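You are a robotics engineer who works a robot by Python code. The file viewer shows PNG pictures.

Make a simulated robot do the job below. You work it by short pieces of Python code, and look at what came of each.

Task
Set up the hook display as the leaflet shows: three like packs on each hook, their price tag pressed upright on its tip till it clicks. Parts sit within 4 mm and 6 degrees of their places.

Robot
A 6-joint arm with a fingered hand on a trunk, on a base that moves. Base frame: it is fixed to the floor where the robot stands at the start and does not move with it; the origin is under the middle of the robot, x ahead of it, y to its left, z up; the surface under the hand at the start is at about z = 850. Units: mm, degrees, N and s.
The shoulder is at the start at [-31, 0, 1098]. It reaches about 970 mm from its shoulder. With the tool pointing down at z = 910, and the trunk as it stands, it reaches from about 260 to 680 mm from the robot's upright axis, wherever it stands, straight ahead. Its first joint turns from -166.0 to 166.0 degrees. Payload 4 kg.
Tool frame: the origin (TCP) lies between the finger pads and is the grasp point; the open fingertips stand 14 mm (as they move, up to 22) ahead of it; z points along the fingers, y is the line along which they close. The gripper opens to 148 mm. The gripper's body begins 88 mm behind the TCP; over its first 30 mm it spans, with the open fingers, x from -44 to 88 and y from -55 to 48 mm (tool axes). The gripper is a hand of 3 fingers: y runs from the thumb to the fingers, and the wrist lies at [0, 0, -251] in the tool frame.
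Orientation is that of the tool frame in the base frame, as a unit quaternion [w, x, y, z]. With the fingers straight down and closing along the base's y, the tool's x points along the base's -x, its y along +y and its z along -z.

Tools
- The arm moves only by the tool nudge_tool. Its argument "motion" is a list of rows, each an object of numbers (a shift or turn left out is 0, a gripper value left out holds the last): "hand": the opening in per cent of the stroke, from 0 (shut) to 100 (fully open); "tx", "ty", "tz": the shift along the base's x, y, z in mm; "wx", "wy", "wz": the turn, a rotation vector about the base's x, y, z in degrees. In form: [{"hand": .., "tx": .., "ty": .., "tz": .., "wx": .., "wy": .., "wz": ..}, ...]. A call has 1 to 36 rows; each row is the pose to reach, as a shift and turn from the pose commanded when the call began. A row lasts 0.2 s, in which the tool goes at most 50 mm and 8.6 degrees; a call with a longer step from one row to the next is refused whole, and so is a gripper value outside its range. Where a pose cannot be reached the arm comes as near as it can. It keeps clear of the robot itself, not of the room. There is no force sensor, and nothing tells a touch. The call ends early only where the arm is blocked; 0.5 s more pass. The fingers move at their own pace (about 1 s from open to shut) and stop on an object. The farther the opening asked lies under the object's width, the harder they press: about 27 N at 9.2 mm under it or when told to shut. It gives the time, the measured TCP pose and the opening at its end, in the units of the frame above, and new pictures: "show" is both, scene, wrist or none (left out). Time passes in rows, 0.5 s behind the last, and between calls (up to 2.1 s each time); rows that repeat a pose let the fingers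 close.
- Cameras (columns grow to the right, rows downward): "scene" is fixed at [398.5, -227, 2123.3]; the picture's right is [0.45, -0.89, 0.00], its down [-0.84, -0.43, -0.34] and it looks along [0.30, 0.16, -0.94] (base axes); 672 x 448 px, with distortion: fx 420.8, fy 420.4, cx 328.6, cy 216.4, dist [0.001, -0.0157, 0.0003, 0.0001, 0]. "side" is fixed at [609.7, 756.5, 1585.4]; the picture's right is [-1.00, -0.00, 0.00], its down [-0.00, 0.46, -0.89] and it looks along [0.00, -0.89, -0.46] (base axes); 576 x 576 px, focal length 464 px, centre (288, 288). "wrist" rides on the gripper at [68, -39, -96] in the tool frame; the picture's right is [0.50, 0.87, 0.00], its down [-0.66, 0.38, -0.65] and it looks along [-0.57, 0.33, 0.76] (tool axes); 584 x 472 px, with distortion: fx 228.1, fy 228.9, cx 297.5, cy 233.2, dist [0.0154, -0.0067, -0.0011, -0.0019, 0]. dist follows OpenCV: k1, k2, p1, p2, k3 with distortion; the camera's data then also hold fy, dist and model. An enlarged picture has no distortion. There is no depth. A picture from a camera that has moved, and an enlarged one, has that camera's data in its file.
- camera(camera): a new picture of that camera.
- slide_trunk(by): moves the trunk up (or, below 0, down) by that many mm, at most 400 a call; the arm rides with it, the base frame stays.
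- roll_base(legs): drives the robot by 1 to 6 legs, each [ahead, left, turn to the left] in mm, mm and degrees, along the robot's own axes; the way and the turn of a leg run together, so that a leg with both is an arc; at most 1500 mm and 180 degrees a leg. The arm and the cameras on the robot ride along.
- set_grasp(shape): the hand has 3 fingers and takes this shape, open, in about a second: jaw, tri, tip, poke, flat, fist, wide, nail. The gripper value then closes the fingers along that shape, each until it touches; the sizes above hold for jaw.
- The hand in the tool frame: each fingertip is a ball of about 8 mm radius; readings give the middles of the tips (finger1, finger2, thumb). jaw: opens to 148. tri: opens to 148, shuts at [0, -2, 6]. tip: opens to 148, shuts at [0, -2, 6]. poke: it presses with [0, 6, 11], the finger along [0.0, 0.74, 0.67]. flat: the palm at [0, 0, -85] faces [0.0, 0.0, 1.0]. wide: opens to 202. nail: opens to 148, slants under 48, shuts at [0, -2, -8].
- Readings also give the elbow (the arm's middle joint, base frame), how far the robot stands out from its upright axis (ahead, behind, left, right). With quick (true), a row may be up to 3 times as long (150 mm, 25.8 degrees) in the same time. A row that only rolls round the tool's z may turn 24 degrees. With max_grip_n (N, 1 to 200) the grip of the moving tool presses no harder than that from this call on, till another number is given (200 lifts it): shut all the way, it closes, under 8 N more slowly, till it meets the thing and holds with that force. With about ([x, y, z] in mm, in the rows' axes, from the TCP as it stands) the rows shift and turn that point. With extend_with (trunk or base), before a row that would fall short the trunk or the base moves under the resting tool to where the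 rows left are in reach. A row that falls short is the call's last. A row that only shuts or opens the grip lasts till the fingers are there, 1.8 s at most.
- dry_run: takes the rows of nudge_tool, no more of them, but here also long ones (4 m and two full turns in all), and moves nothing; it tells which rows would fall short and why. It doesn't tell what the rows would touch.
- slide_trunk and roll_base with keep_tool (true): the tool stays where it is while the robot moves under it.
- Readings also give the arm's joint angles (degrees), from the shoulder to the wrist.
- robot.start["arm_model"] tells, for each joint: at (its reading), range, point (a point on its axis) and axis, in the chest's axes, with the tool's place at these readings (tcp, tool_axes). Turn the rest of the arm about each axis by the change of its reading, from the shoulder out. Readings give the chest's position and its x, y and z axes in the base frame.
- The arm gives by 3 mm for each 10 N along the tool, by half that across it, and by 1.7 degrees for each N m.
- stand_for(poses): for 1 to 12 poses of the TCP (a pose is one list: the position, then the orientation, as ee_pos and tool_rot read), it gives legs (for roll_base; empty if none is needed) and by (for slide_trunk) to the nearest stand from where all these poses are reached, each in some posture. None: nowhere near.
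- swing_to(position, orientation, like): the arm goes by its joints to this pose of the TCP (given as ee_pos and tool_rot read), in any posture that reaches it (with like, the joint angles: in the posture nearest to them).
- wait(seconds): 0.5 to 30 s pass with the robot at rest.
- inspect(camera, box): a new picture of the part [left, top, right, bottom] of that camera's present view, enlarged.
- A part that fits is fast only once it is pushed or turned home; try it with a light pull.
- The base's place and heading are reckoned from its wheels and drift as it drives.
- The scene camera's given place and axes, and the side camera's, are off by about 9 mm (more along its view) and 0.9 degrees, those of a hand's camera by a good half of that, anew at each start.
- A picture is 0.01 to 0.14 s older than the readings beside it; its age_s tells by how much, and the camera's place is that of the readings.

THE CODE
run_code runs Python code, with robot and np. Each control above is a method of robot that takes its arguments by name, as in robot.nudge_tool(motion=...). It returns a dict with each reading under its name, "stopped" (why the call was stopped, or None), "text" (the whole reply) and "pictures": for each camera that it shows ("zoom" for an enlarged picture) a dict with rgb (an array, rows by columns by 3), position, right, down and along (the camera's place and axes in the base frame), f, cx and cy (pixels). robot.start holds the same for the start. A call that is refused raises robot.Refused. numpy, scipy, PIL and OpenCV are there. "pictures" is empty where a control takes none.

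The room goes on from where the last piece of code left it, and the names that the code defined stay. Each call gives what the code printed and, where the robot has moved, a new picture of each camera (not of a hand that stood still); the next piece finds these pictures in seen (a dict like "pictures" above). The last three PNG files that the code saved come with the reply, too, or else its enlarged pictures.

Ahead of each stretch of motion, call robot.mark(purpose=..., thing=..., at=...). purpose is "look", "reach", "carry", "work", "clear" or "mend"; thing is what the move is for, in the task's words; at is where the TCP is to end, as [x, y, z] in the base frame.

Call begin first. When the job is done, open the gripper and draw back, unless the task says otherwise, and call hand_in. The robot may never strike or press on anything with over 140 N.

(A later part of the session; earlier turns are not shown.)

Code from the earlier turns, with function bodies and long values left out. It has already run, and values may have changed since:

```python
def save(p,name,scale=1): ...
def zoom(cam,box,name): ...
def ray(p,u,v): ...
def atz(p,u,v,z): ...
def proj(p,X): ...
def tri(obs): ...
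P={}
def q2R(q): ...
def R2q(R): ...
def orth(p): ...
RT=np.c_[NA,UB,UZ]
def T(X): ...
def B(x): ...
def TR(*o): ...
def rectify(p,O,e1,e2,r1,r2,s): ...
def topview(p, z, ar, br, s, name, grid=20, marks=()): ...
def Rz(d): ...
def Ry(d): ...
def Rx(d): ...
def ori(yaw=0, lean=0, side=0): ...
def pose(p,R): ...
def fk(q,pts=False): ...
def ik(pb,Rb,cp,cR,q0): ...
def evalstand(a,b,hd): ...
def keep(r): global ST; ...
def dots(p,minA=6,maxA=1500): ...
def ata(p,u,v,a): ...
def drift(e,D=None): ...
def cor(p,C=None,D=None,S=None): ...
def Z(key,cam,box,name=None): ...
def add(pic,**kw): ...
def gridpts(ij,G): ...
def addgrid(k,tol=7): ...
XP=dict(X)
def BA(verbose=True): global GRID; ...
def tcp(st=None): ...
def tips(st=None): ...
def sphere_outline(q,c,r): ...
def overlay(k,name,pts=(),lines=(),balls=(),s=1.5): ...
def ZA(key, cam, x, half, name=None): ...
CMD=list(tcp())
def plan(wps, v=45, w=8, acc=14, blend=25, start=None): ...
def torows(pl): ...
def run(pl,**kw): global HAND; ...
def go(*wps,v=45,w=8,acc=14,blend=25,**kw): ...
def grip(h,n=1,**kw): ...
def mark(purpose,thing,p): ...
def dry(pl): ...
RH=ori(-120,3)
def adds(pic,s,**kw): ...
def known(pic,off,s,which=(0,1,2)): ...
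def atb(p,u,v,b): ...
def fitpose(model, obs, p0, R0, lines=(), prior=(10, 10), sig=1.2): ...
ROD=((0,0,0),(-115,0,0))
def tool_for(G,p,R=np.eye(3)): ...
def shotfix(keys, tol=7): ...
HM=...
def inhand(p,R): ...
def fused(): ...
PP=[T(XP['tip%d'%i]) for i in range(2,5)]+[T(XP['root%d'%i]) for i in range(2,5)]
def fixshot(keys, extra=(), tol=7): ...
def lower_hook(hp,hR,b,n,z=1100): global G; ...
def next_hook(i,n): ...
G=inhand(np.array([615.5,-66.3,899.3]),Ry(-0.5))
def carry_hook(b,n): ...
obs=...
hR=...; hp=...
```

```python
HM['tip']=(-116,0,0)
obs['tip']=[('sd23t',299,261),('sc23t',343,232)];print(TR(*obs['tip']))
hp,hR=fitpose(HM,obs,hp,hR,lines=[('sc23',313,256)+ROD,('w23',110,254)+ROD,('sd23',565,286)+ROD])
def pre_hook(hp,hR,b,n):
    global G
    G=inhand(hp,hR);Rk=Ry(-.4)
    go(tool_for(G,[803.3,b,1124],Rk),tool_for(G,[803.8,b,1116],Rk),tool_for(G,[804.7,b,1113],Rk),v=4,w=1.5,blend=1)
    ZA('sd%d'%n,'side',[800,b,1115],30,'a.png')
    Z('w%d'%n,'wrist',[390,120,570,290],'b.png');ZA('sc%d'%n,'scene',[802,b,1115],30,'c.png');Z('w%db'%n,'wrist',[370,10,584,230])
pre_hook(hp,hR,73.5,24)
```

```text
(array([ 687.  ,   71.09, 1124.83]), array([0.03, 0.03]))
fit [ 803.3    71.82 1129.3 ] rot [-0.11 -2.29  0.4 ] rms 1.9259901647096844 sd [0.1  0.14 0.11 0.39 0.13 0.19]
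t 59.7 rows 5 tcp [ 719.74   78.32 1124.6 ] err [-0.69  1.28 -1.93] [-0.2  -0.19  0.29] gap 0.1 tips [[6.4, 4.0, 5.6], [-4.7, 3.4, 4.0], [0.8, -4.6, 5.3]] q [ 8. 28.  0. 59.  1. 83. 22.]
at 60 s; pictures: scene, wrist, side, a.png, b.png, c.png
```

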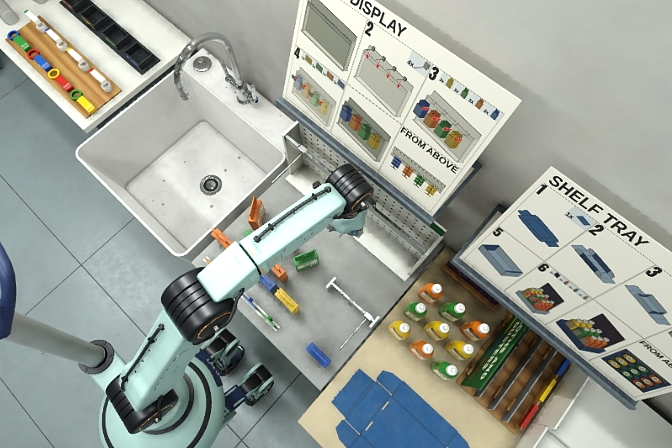

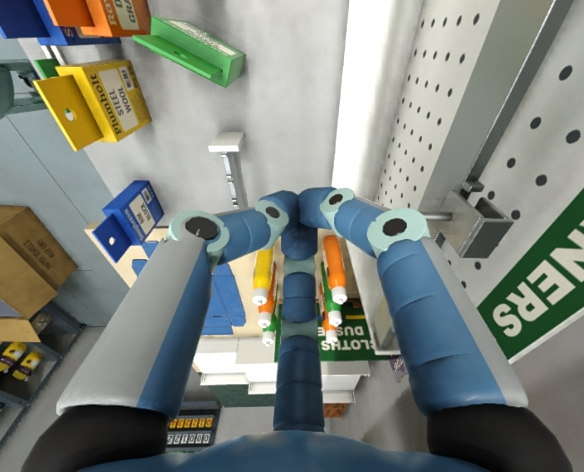

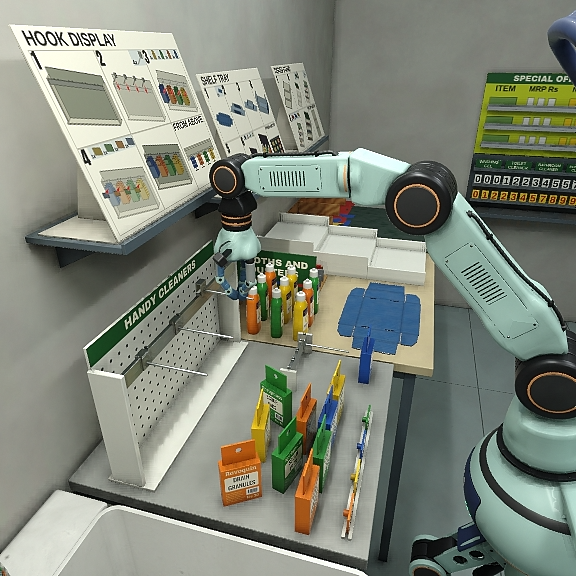

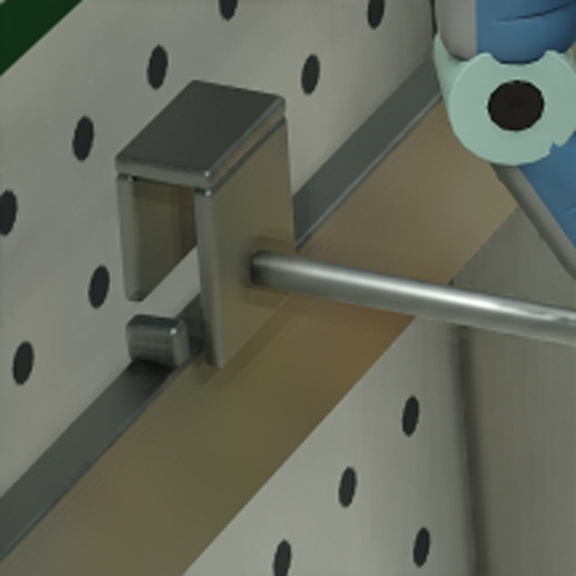

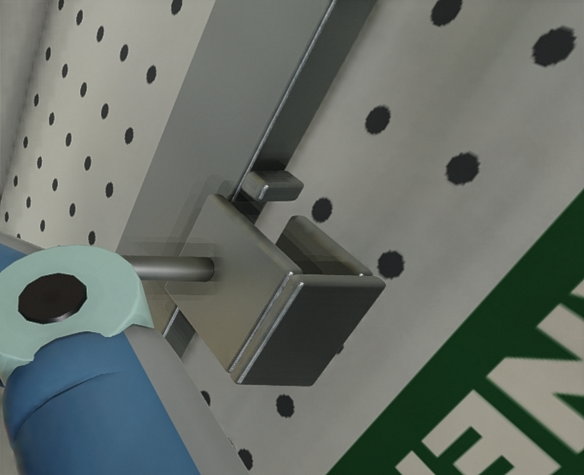

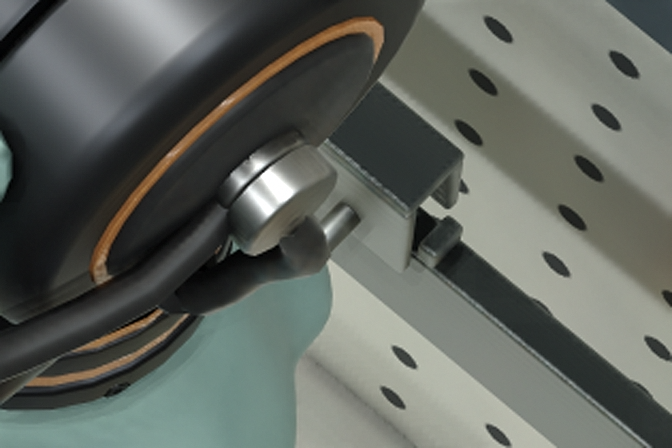

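```python
fixshot(['w24b'],[('w24',281,186,T(XP['p5']))])
obs=dict(root=[('sd24',256,269),('w24',212,269),('sc24',349,214)],FL=[('sd24',208,173),('w24',302,283)],BL=[('sd24',117,158),('w24',384,285)],BR=[('sd24',194,81),('w24',314,384),('sc24',462,157)],FR=[('sd24',283,99),('w24',238,382),('sc24',409,210)],FLb=[('sd24',222,366),('w24',216,194)])
for k,o in obs.items(): print(k,*TR(*o))
hp,hR=fitpose(HM,obs,np.array([803,73,1115.]),Ry(-1),lines=[('w24',135,267)+ROD,('sd24',565,326)+ROD])
for k,x in dict(frontbottom_in=(2.6,0,-10),backbottom_in=(11.4,0,0),tip=(-116,0,0),grip=(-84,0,0)).items(): print(k,hp+hR@np.array(x))
print('rail front edge',[atz(cor(P['w24']),u+.5,v+.5,1109.2)@RT for u,v in [(334,0),(280,110),(240,190)]],[atz(cor(P['sc24']),u+.5,v+.5,1109.2)@RT for u,v in [(450,285),(645,445)]])
print('rail back edge',[atz(cor(P['w24']),u+.5,v+.5,1109.2)@RT for u,v in [(379,0),(300,145)]],[atz(cor(P['sc24']),u+.5,v+.5,1109.2)@RT for u,v in [(470,246),(671,410)]])
ZA('sd24t','side',[688,73.5,1112],20,'a.png');ZA('sc24t','scene',[688,73.5,1112],20,'b.png');Z('w24z','wrist',[440,165,530,265],'c.png')
```

```text
w24b 40 [-0.41  0.15]
shot [-0.57  0.1  -1.16 -0.02  0.02 -0.04] rms 0.574479008061486
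root [ 804.79   72.66 1116.95] [0.24 0.69 0.76]
FL [ 804.63   84.45 1137.21] [0.06 0.06]
BL [ 818.32   83.9  1137.39] [0.02 0.02]
BR [ 817.34   61.49 1138.52] [0.14 0.47 0.61]
FR [ 804.04   61.71 1137.73] [0.08 0.08 0.1 ]
FLb [ 805.8    84.3  1107.78] [0.4 0.4]
fit [ 804.9    72.84 1117.53] rot [-1.07 -2.97 -1.09] rms 1.9649736530454822 sd [0.13 0.15 0.12 0.39 0.34 0.4 ]
frontbottom_in [ 808.01   72.6  1107.68]
backbottom_in [ 816.28   72.63 1118.12]
tip [ 689.08   75.   1111.5 ]
grip [ 721.03   74.4  1113.16]
rail front edge [array([ 808.96,  120.35, 1109.2 ]), array([ 809.36,  102.03, 1109.2 ]), array([ 809.57,   85.82, 1109.2 ])] [array([ 808.49,   52.77, 1109.2 ]), array([ 808.68,    9.99, 1109.2 ])]
rail back edge [array([ 816.32,  120.25, 1109.2 ]), array([ 816.54,   95.16, 1109.2 ])] [array([ 816.19,   54.84, 1109.2 ]), array([ 816.43,   10.74, 1109.2 ])]
at 60 s; pictures: a.png, b.png, c.png
```

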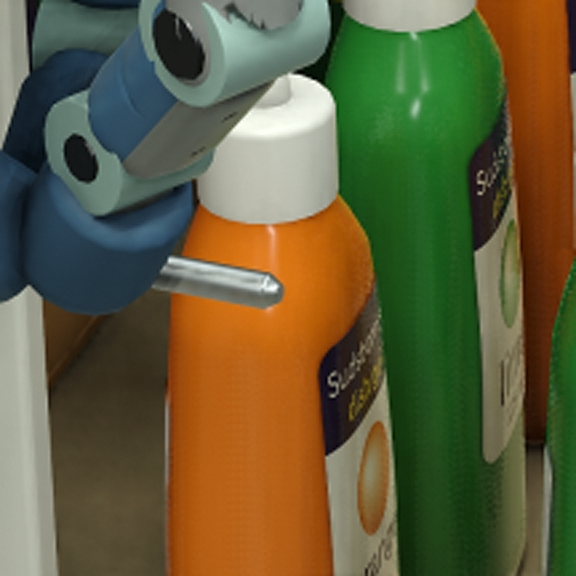

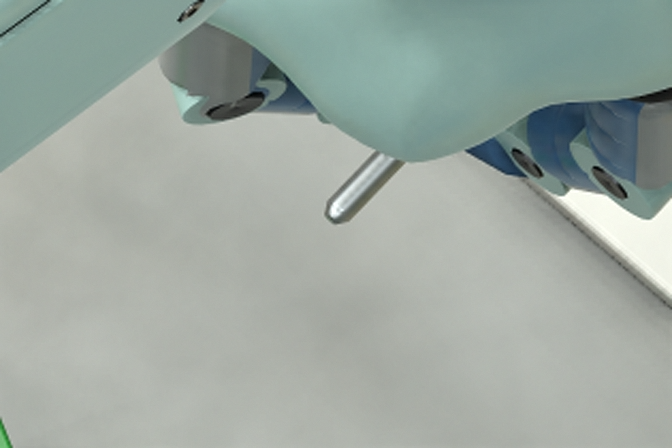

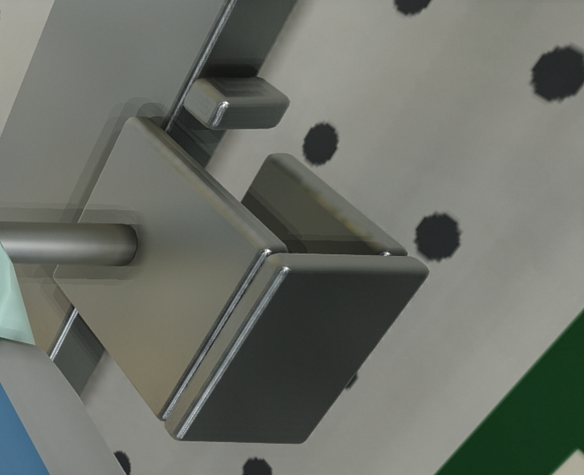

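```python
obs['tip']=[('sd24t',282,291),('sc24t',334,217)];print(TR(*obs['tip']))
hp,hR=fitpose(HM,obs,hp,hR,lines=[('w24',135,267)+ROD,('sd24',565,326)+ROD])
G=inhand(hp,hR);b=73.5;Rk=Ry(-.4)
print(tool_for(G,[804,b,1117],Rk),CMD[0])
go(tool_for(G,[803.8,b,1117],Rk),tool_for(G,[804.1,b,1111.5],Rk),v=3,w=1.5,blend=1)
n=25
ZA('sd%d'%n,'side',[800,b,1115],30,'a.png')
Z('w%d'%n,'wrist',[390,120,570,290],'b.png');ZA('sc%d'%n,'scene',[802,b,1115],30,'c.png');Z('w%db'%n,'wrist',[370,10,584,230])
```

```text
(array([ 688.58,   74.51, 1111.93]), array([0.1, 0.1]))
fit [ 804.78   72.93 1117.59] rot [-0.89 -2.85 -0.79] rms 1.9764450799132014 sd [0.09 0.13 0.11 0.35 0.12 0.15]
(array([ 720.07,   76.28, 1129.58]), array([[ 0.49,  0.87, -0.03],
       [ 0.87, -0.49,  0.02],
       [-0.  , -0.04, -1.  ]])) [ 720.44   77.04 1126.53]
t 60.9 rows 4 tcp [ 719.83   76.89 1122.8 ] err [-0.34  0.61 -1.28] [0.   0.08 0.27] gap 0.1 tips [[6.4, 4.0, 5.6], [-4.7, 3.4, 4.0], [0.8, -4.6, 5.3]] q [ 8. 31.  0. 55.  2. 88. 21.]
at 61 s; pictures: scene, wrist, side, a.png, b.png, c.png
```

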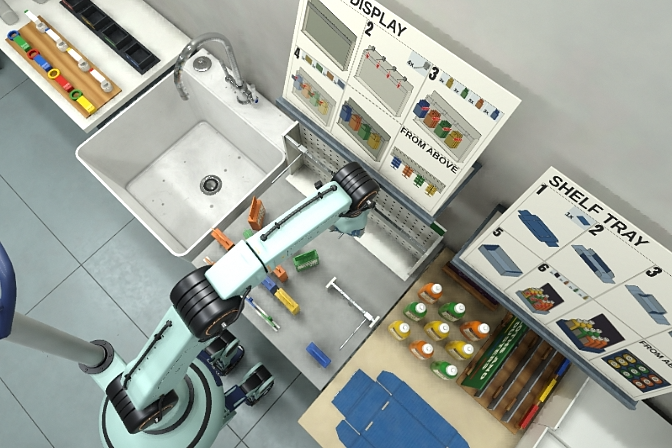

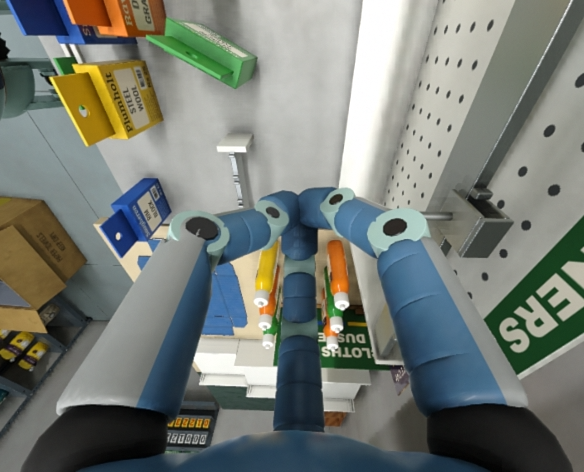

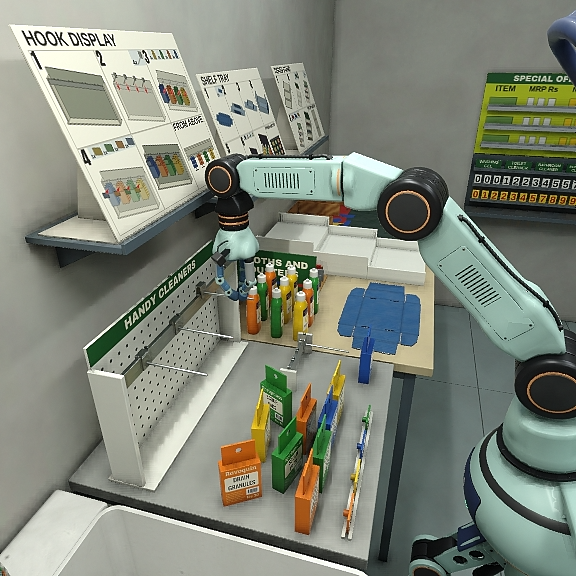

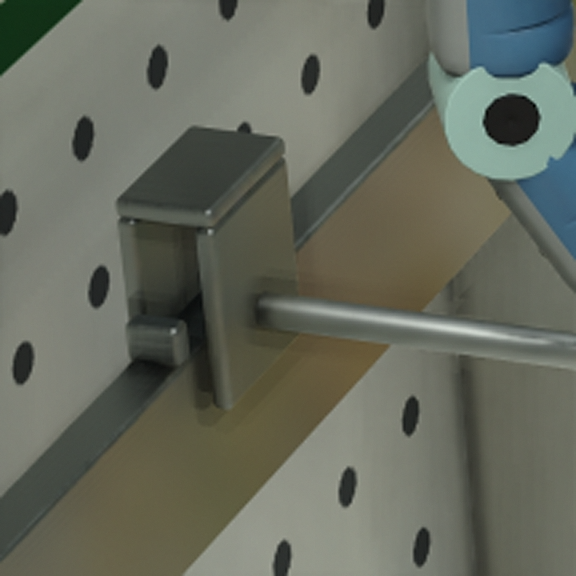

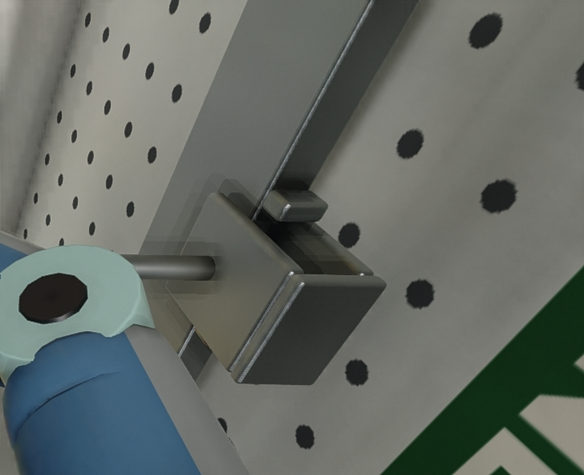

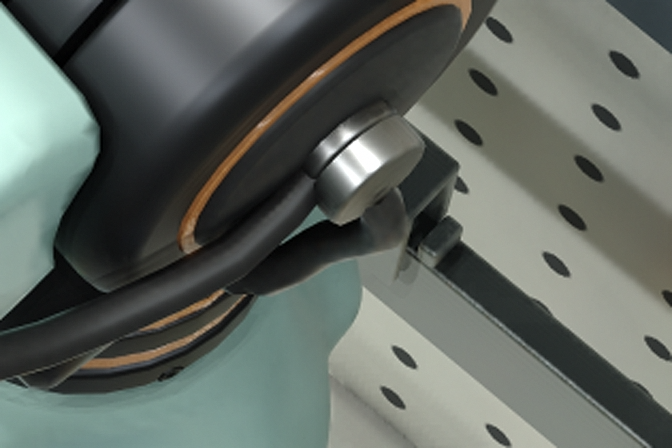

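```python
fixshot(['w25b'],[('w25',305,206,T(XP['p5']))])
obs=dict(root=[('sd25',259,309),('w25',213,268)],FL=[('sd25',210,214),('w25',302,282)],BL=[('sd25',119,202),('w25',384,284)],BR=[('sd25',192,127),('w25',314,383),('sc25',458,164)],FR=[('sd25',282,139),('w25',238,381)],FLb=[('sd25',231,407),('w25',216,193)])
hp,hR=fitpose(HM,obs,np.array([803,73,1111.]),Ry(-1),lines=[('w25',135,266)+ROD,('sd25',565,351)+ROD])
d=np.array([805.3-hp[0],b-hp[1],0]);print(d)
go((CMD[0]+d+[0,0,-.5],None),(CMD[0]+d+[0,0,1102-hp[2]],None),v=2.5,blend=.3)
n=26
ZA('sd%d'%n,'side',[800,b,1110],30,'a.png')
Z('w%d'%n,'wrist',[390,120,570,290],'b.png');Z('w%db'%n,'wrist',[370,10,584,230]);None
```

```text
w25b 35 [-0.26 -1.56]
shot [-0.08  0.32 -0.32 -0.06 -0.07 -0.09] rms 0.6340974148595843
fit [ 804.62   73.42 1111.4 ] rot [-0.07 -0.87  0.46] rms 1.2258403673331102 sd [0.13 0.17 0.13 0.38 0.27 0.36]
[0.68 0.08 0.  ]
t 62.1 rows 4 tcp [ 719.97   77.14 1114.2 ] err [-0.89  0.77 -0.49] [0.   0.08 0.27] gap 0.1 tips [[6.4, 4.0, 5.6], [-4.7, 3.4, 4.0], [0.8, -4.6, 5.3]] q [ 8. 31.  0. 56.  2. 86. 21.]
at 62 s; pictures: scene, wrist, side, a.png, b.png
```

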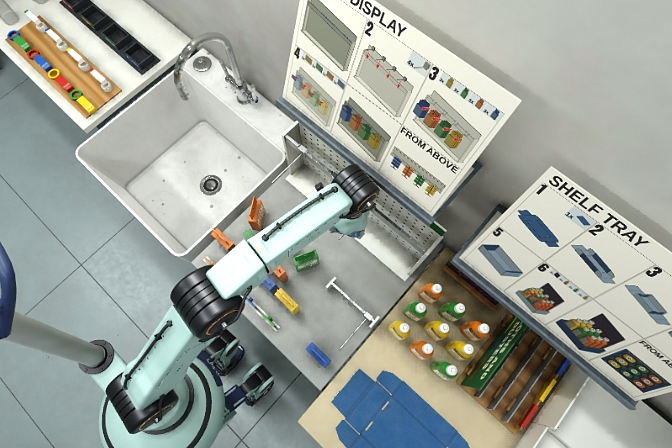

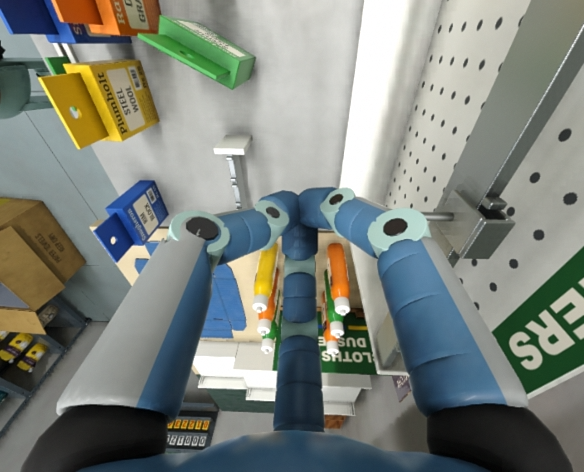

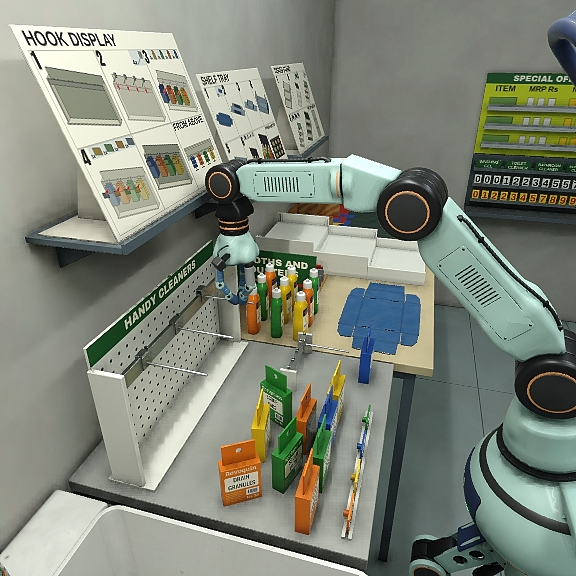

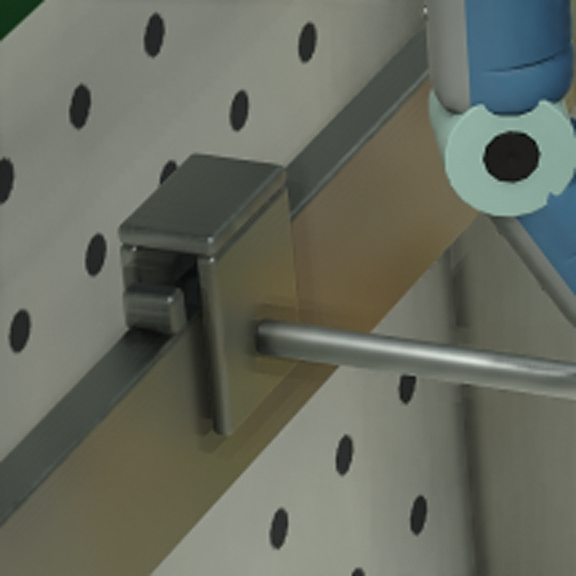

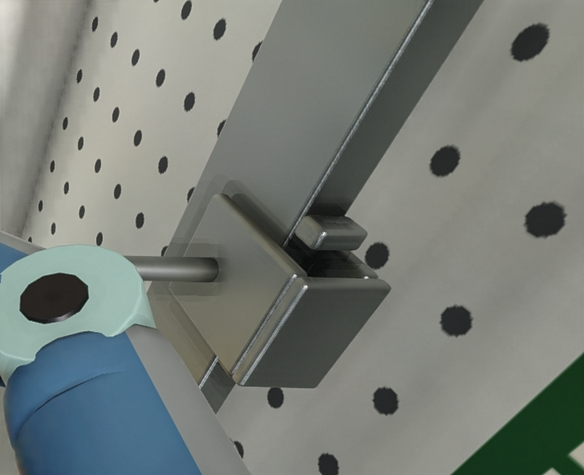

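```python
go((CMD[0]+[0,0,-11.2],None),v=3)
n=27
ZA('sd%d'%n,'side',[800,b,1105],30,'a.png')
Z('w%d'%n,'wrist',[390,120,570,290],'b.png');None
```

```text
t 63.4 rows 4 tcp [ 719.64   77.57 1102.8 ] err [-1.21  1.2  -0.69] [0.   0.08 0.27] gap 0.1 tips [[6.4, 4.0, 5.6], [-4.7, 3.4, 4.0], [0.8, -4.6, 5.3]] q [ 8. 31.  0. 58.  2. 84. 21.]
at 63 s; pictures: scene, wrist, side, a.png, b.png
```

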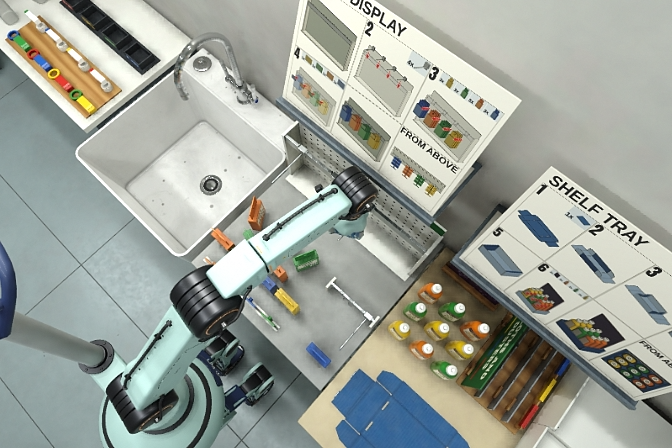

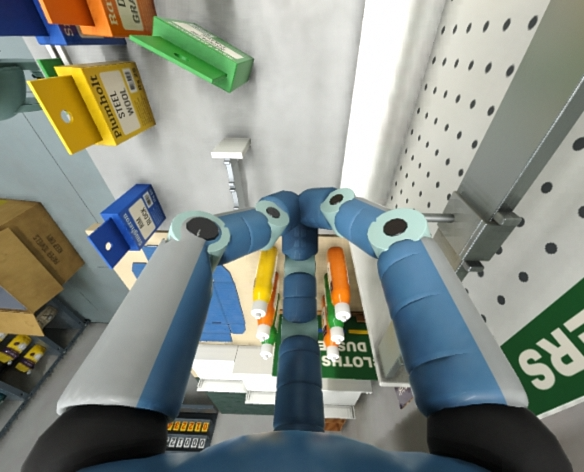

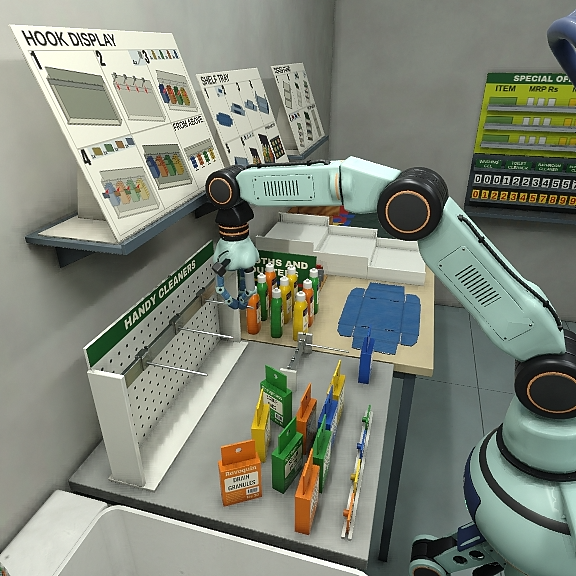

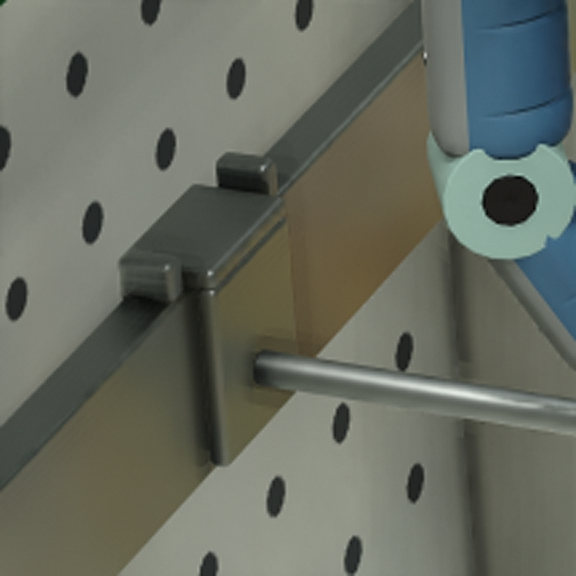

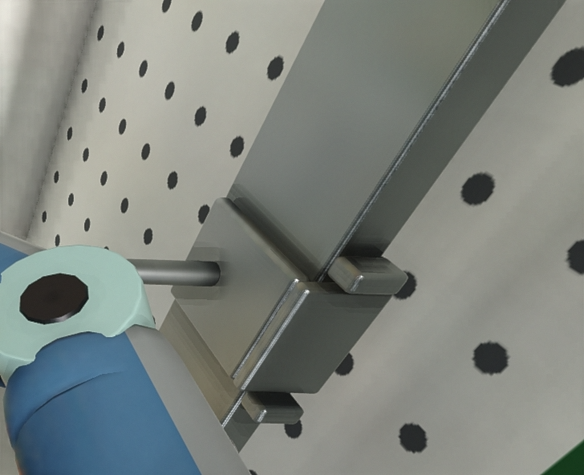

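```python
f=next_hook(3,28)
ZA('sd28','side',[750,73.5,1095],70,'a.png');ZA('sc28','scene',[750,73.5,1095],55,'c.png');None
```

```text
t 64.5 rows 2 tcp [ 719.89   76.29 1102.  ] err [-0.96 -0.08 -1.49] [0.09 0.15 0.27] gap 22.0 tips [[16.1, 9.5, 5.2], [-17.6, 10.2, 6.6], [-0.3, -20.2, 5.8]] q [ 8. 31.  0. 58.  2. 84. 21.]
t 68.3 rows 17 tcp [ 529.4  -103.26  900.7 ] err [-1.6   1.44 -0.9 ] [-0.15 -0.01  0.29] gap 17.1 tips [[14.3, 9.0, 5.6], [-14.2, 7.9, 6.8], [-0.3, -16.5, 5.7]] q [ 34.  24.   0. 109.  11.  37. -12.]
read-CMD [-1.6   1.44 -0.9 ] cam-CMD [-1.76 -1.23  0.14]
fused [ 529.32 -104.6   901.22]
at 68 s; pictures: scene, wrist, side, b.png, a.png, c.png
```

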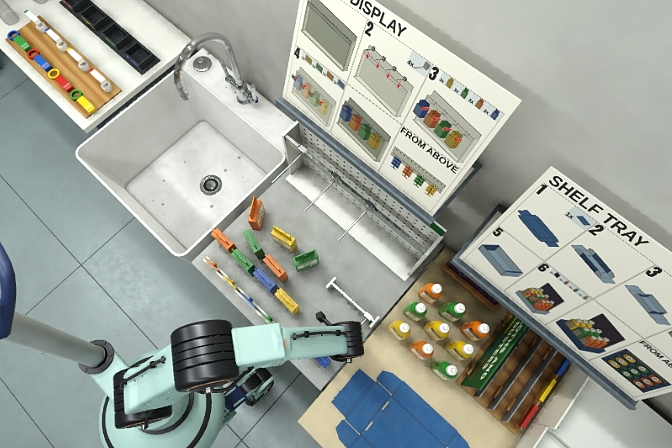

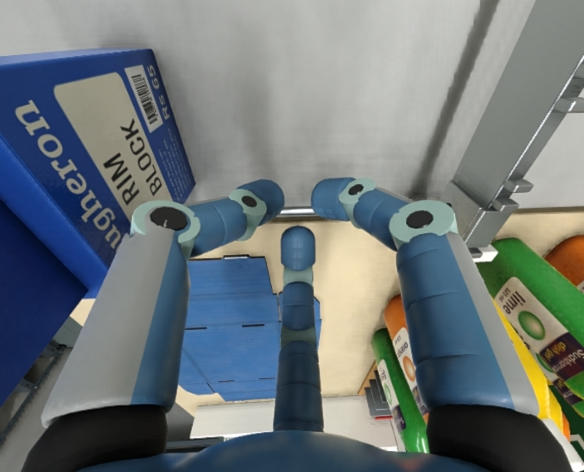

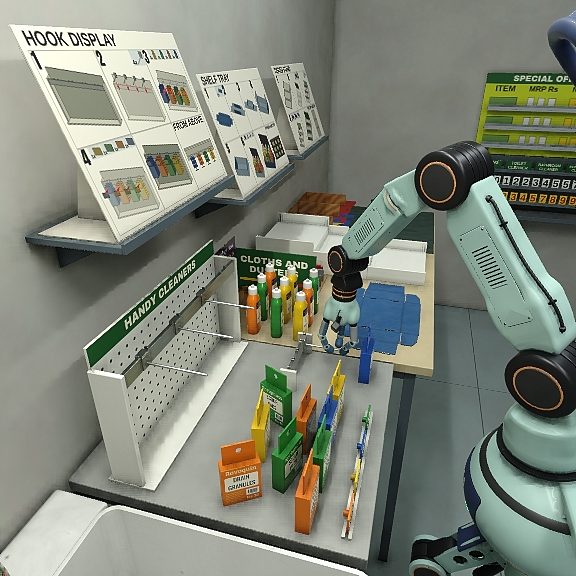

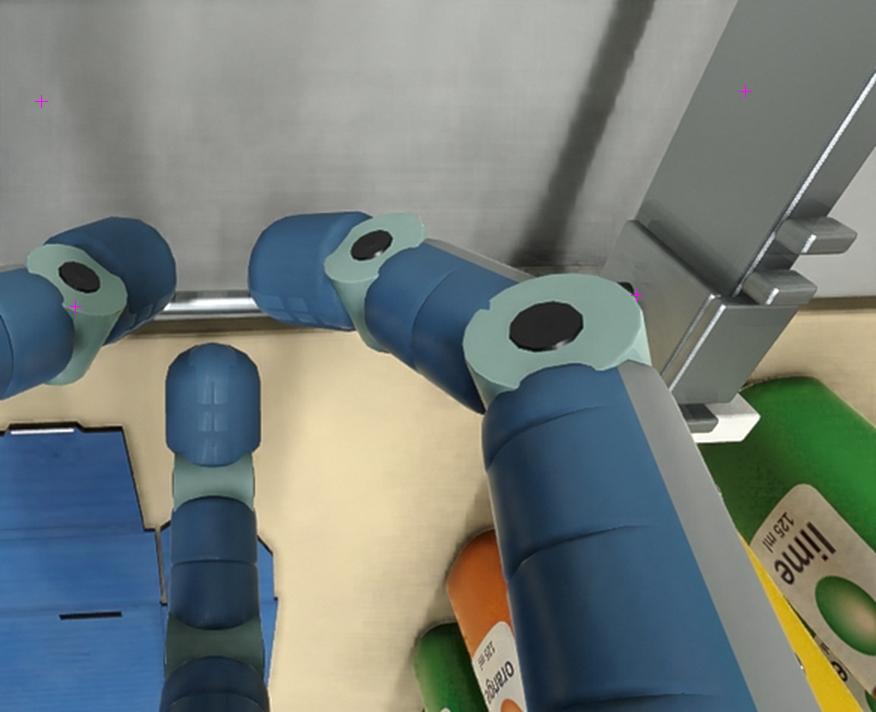

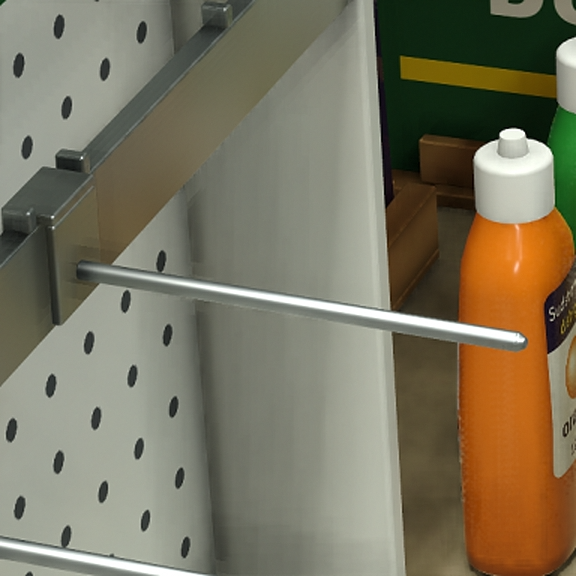

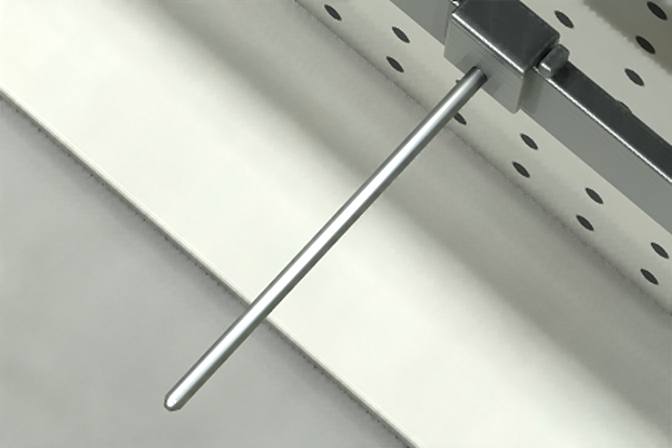

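```python
print('hook3 tip',TR(('sd28',524,342),('sc28',170,406)),'root',TR(('sd28',80,270),('sc28',481,74)))
grip(0,n=3,max_grip_n=20)
mark('carry','hook',[722,-45,1104])
go((CMD[0]+[0,0,10],RH,0),v=4)
ZA('sd29','side',[560,-106,895],70);overlay('sd29','a.png',pts=PP)
Z('w29','wrist',[220,130,540,330]);overlay('w29','b.png',pts=PP)
```

```text
hook3 tip (array([ 689.34,   73.36, 1089.  ]), array([0.11, 0.11])) root (array([ 805.23,   73.25, 1091.47]), array([0.19, 0.19]))
t 69.4 rows 3 tcp [ 529.35 -105.35  902.3 ] err [-1.65 -0.65  0.7 ] [-0.05  0.07  0.14] gap 0.0 tips [[6.3, 3.1, 5.8], [-9.4, 5.3, 6.3], [-0.1, -6.1, 5.8]] q [ 34.  24.   0. 109.  11.  37. -12.]
t 70.5 rows 3 tcp [ 528.14 -104.33  909.5 ] err [-2.86  0.37 -2.1 ] [-0.12  0.16  0.29] gap 0.0 tips [[6.5, 3.5, 4.6], [-5.2, 2.3, 4.2], [-0.4, -5.6, 5.6]] q [ 34.  23.   0. 109.  10.  38. -12.]
at 71 s; pictures: scene, wrist, side, a.png, b.png
```

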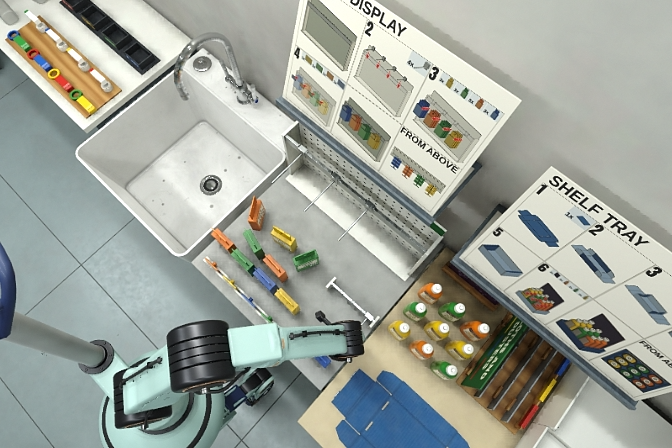

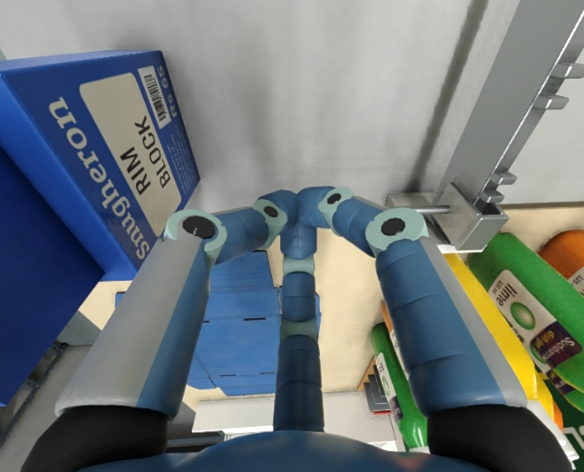

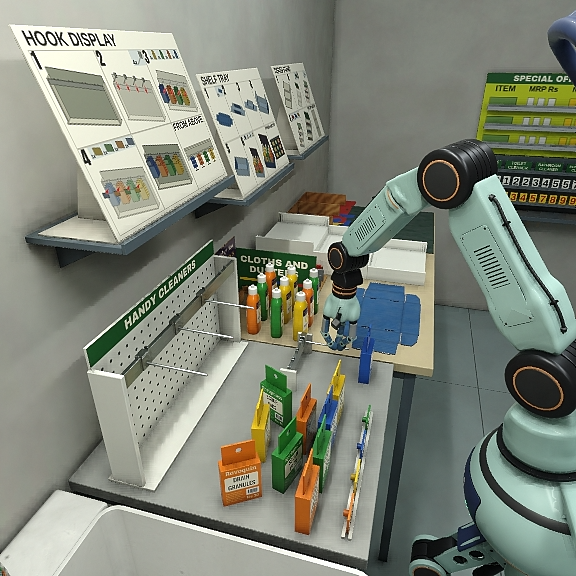

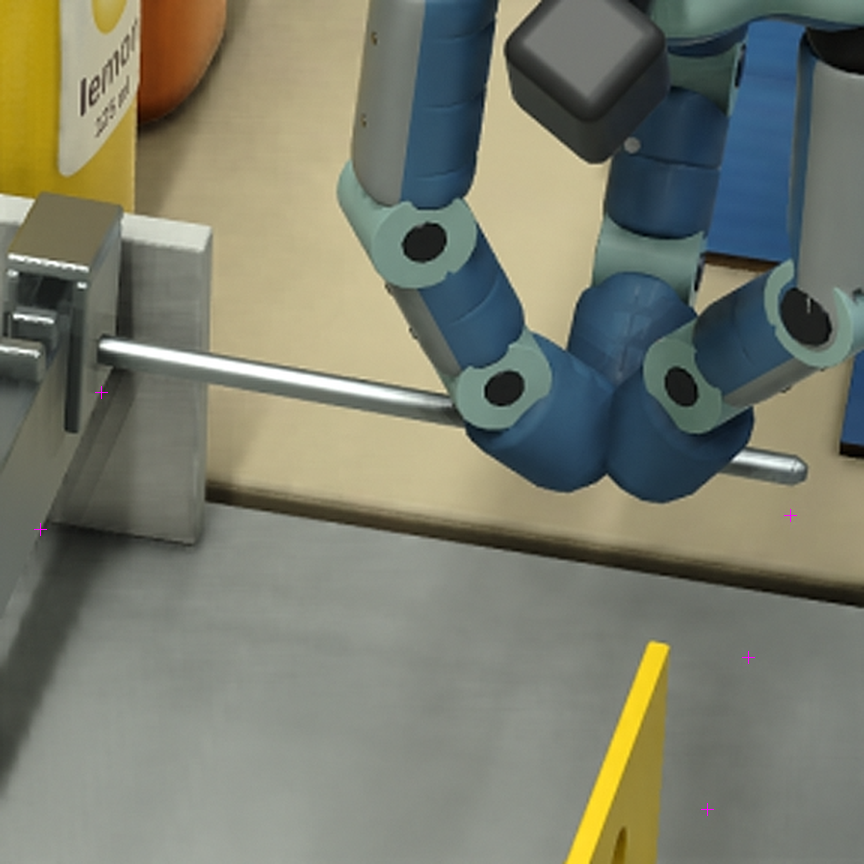

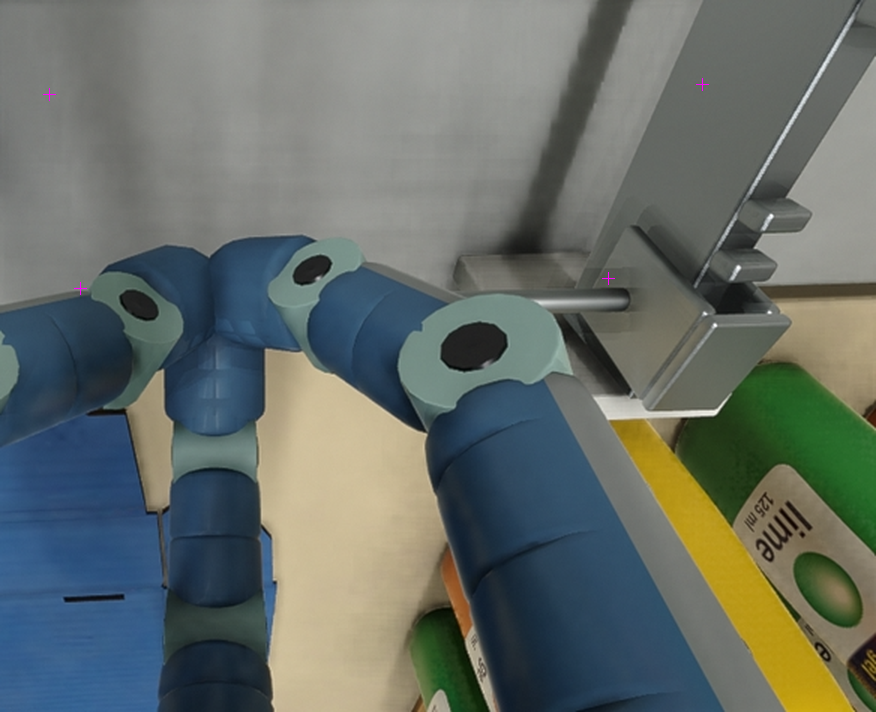

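```python
G=inhand(np.array([615.8,-106.5,902.]),Ry(-1.3));print(G[0])
carry_hook(-46.45,30)
```

```text
[40.53 73.8  14.02]
t 74.6 rows 19 tcp [ 717.41  -44.04 1137.1 ] err [-1.03  0.61 -1.42] [-0.23 -0.07  0.14] gap 0.0 tips [[6.5, 3.5, 4.6], [-5.2, 2.3, 4.2], [-0.4, -5.6, 5.6]] q [20. 33.  0. 49.  4. 88. 10.]
read-CMD [-1.03  0.61 -1.42] cam-CMD [-0.51  0.26 -0.76]
at 75 s; pictures: scene, wrist, side, a.png, b.png, c.png
```

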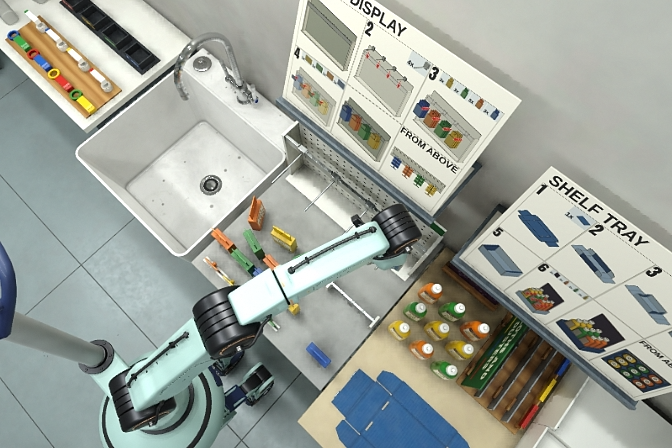

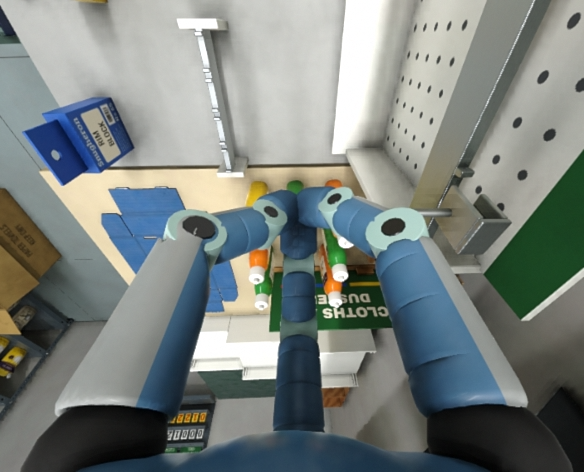

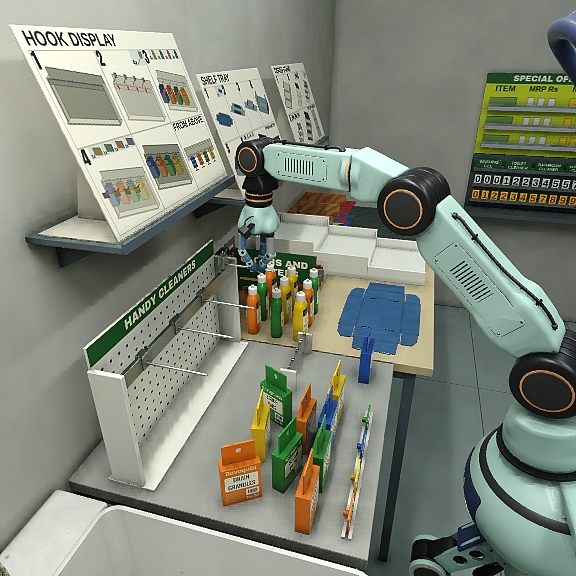

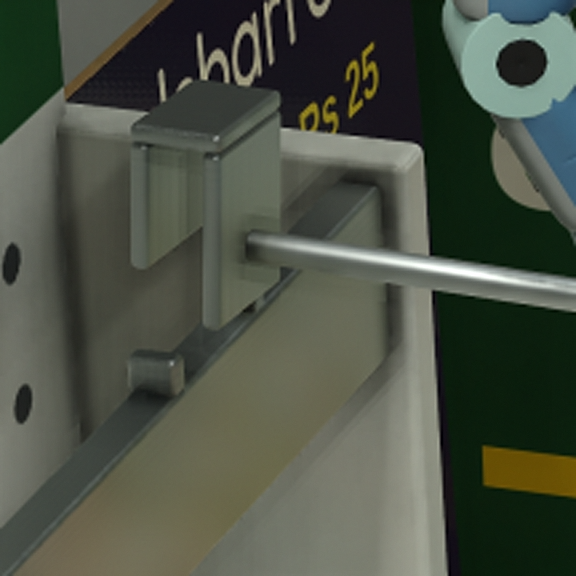

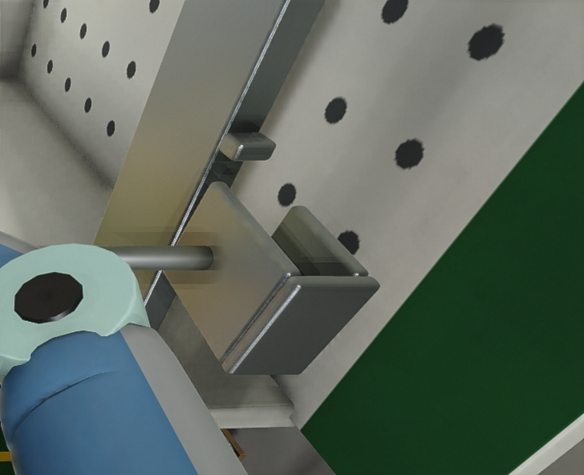

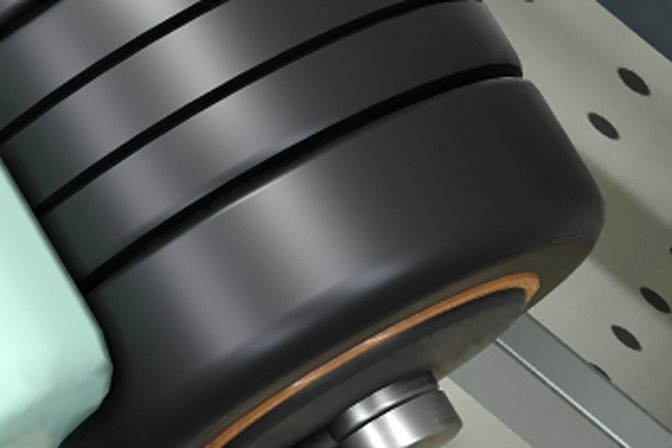

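```python
fixshot(['w30b'],[('w30',255,147,T(XP['p7']))])
obs=dict(root=[('sd30',251,246),('w30',210,258)],FL=[('sd30',217,138),('w30',300,286)],BL=[('sd30',133,128),('w30',379,286)],BR=[('sd30',197,82),('w30',299,374)],FR=[('sd30',279,93),('w30',227,373)],FLb=[('sd30',219,329),('w30',214,182)])
for k,o in obs.items(): print(k,*TR(*o))
hp,hR=fitpose(HM,obs,np.array([803,-47,1127.]),Ry(-1),lines=[('w30',115,257)+ROD,('sd30',565,294)+ROD])
ZA('sd30t','side',[688,-46.5,1122],20,'a.png');ZA('sc30t','scene',[688,-46.5,1122],20,'b.png');None
```

```text
w30b 33 [-0.31 -0.31]
shot [-0.4   1.03 -0.49 -0.17 -0.02  0.01] rms 0.6115797635864249
root [ 803.34  -47.93 1127.67] [0.31 0.31]
FL [ 803.15  -38.6  1149.01] [0.04 0.04]
BL [ 816.82  -38.98 1148.97] [0.07 0.07]
BR [ 816.52  -62.   1147.08] [0.16 0.16]
FR [ 803.06  -62.11 1146.47] [0.17 0.17]
FLb [ 803.67  -35.52 1119.22] [0.04 0.04]
fit [ 803.26  -48.04 1127.94] rot [ 5.29 -1.94 -0.83] rms 1.412287134447401 sd [0.18 0.24 0.16 0.48 0.3  0.42]
at 75 s; pictures: a.png, b.png
```

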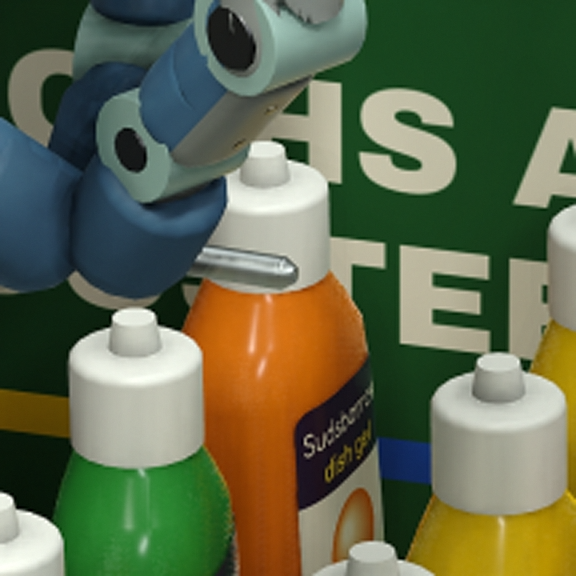

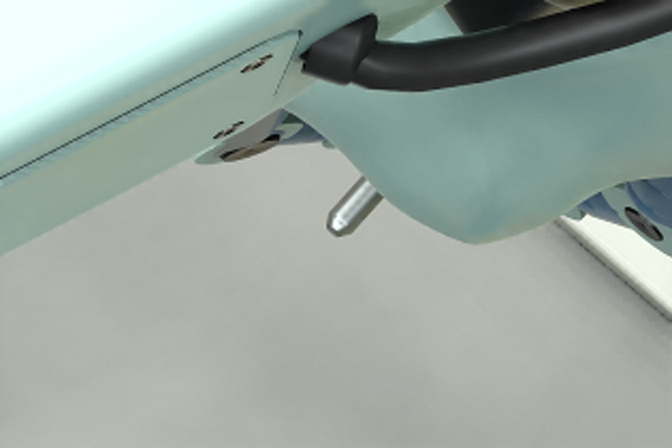

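```python
obs['tip']=[('sd30t',297,273),('sc30t',335,229)];print(TR(*obs['tip']))
hp,hR=fitpose(HM,obs,hp,hR,lines=[('w30',115,257)+ROD,('sd30',565,294)+ROD])
G=inhand(hp,hR);b=-46.45;Rk=Ry(-.2)
go(tool_for(G,[802.5,b,1124],Rk),tool_for(G,[802.6,b,1116],Rk),tool_for(G,[803.2,b,1112],Rk),v=4,w=2.5,blend=1)
n=31
ZA('sd%d'%n,'side',[800,b,1115],30,'a.png')
Z('w%d'%n,'wrist',[390,120,570,290],'b.png');ZA('sc%d'%n,'scene',[802,b,1115],30,'c.png');Z('w%db'%n,'wrist',[370,10,584,230]);None
```

```text
(array([ 686.68,  -47.16, 1124.26]), array([0.07, 0.07]))
fit [ 803.    -47.74 1128.14] rot [ 5.52 -1.98 -0.19] rms 1.6195357633734033 sd [0.14 0.21 0.15 0.44 0.13 0.19]
t 76.3 rows 6 tcp [ 718.28  -41.93 1124.3 ] err [-0.71  0.59 -0.36] [-0.22 -0.17 -0.07] gap 0.0 tips [[6.5, 3.5, 4.6], [-5.2, 2.3, 4.2], [-0.4, -5.6, 5.6]] q [18. 33.  0. 51. -3. 85. 13.]
at 76 s; pictures: scene, wrist, side, a.png, b.png, c.png
```

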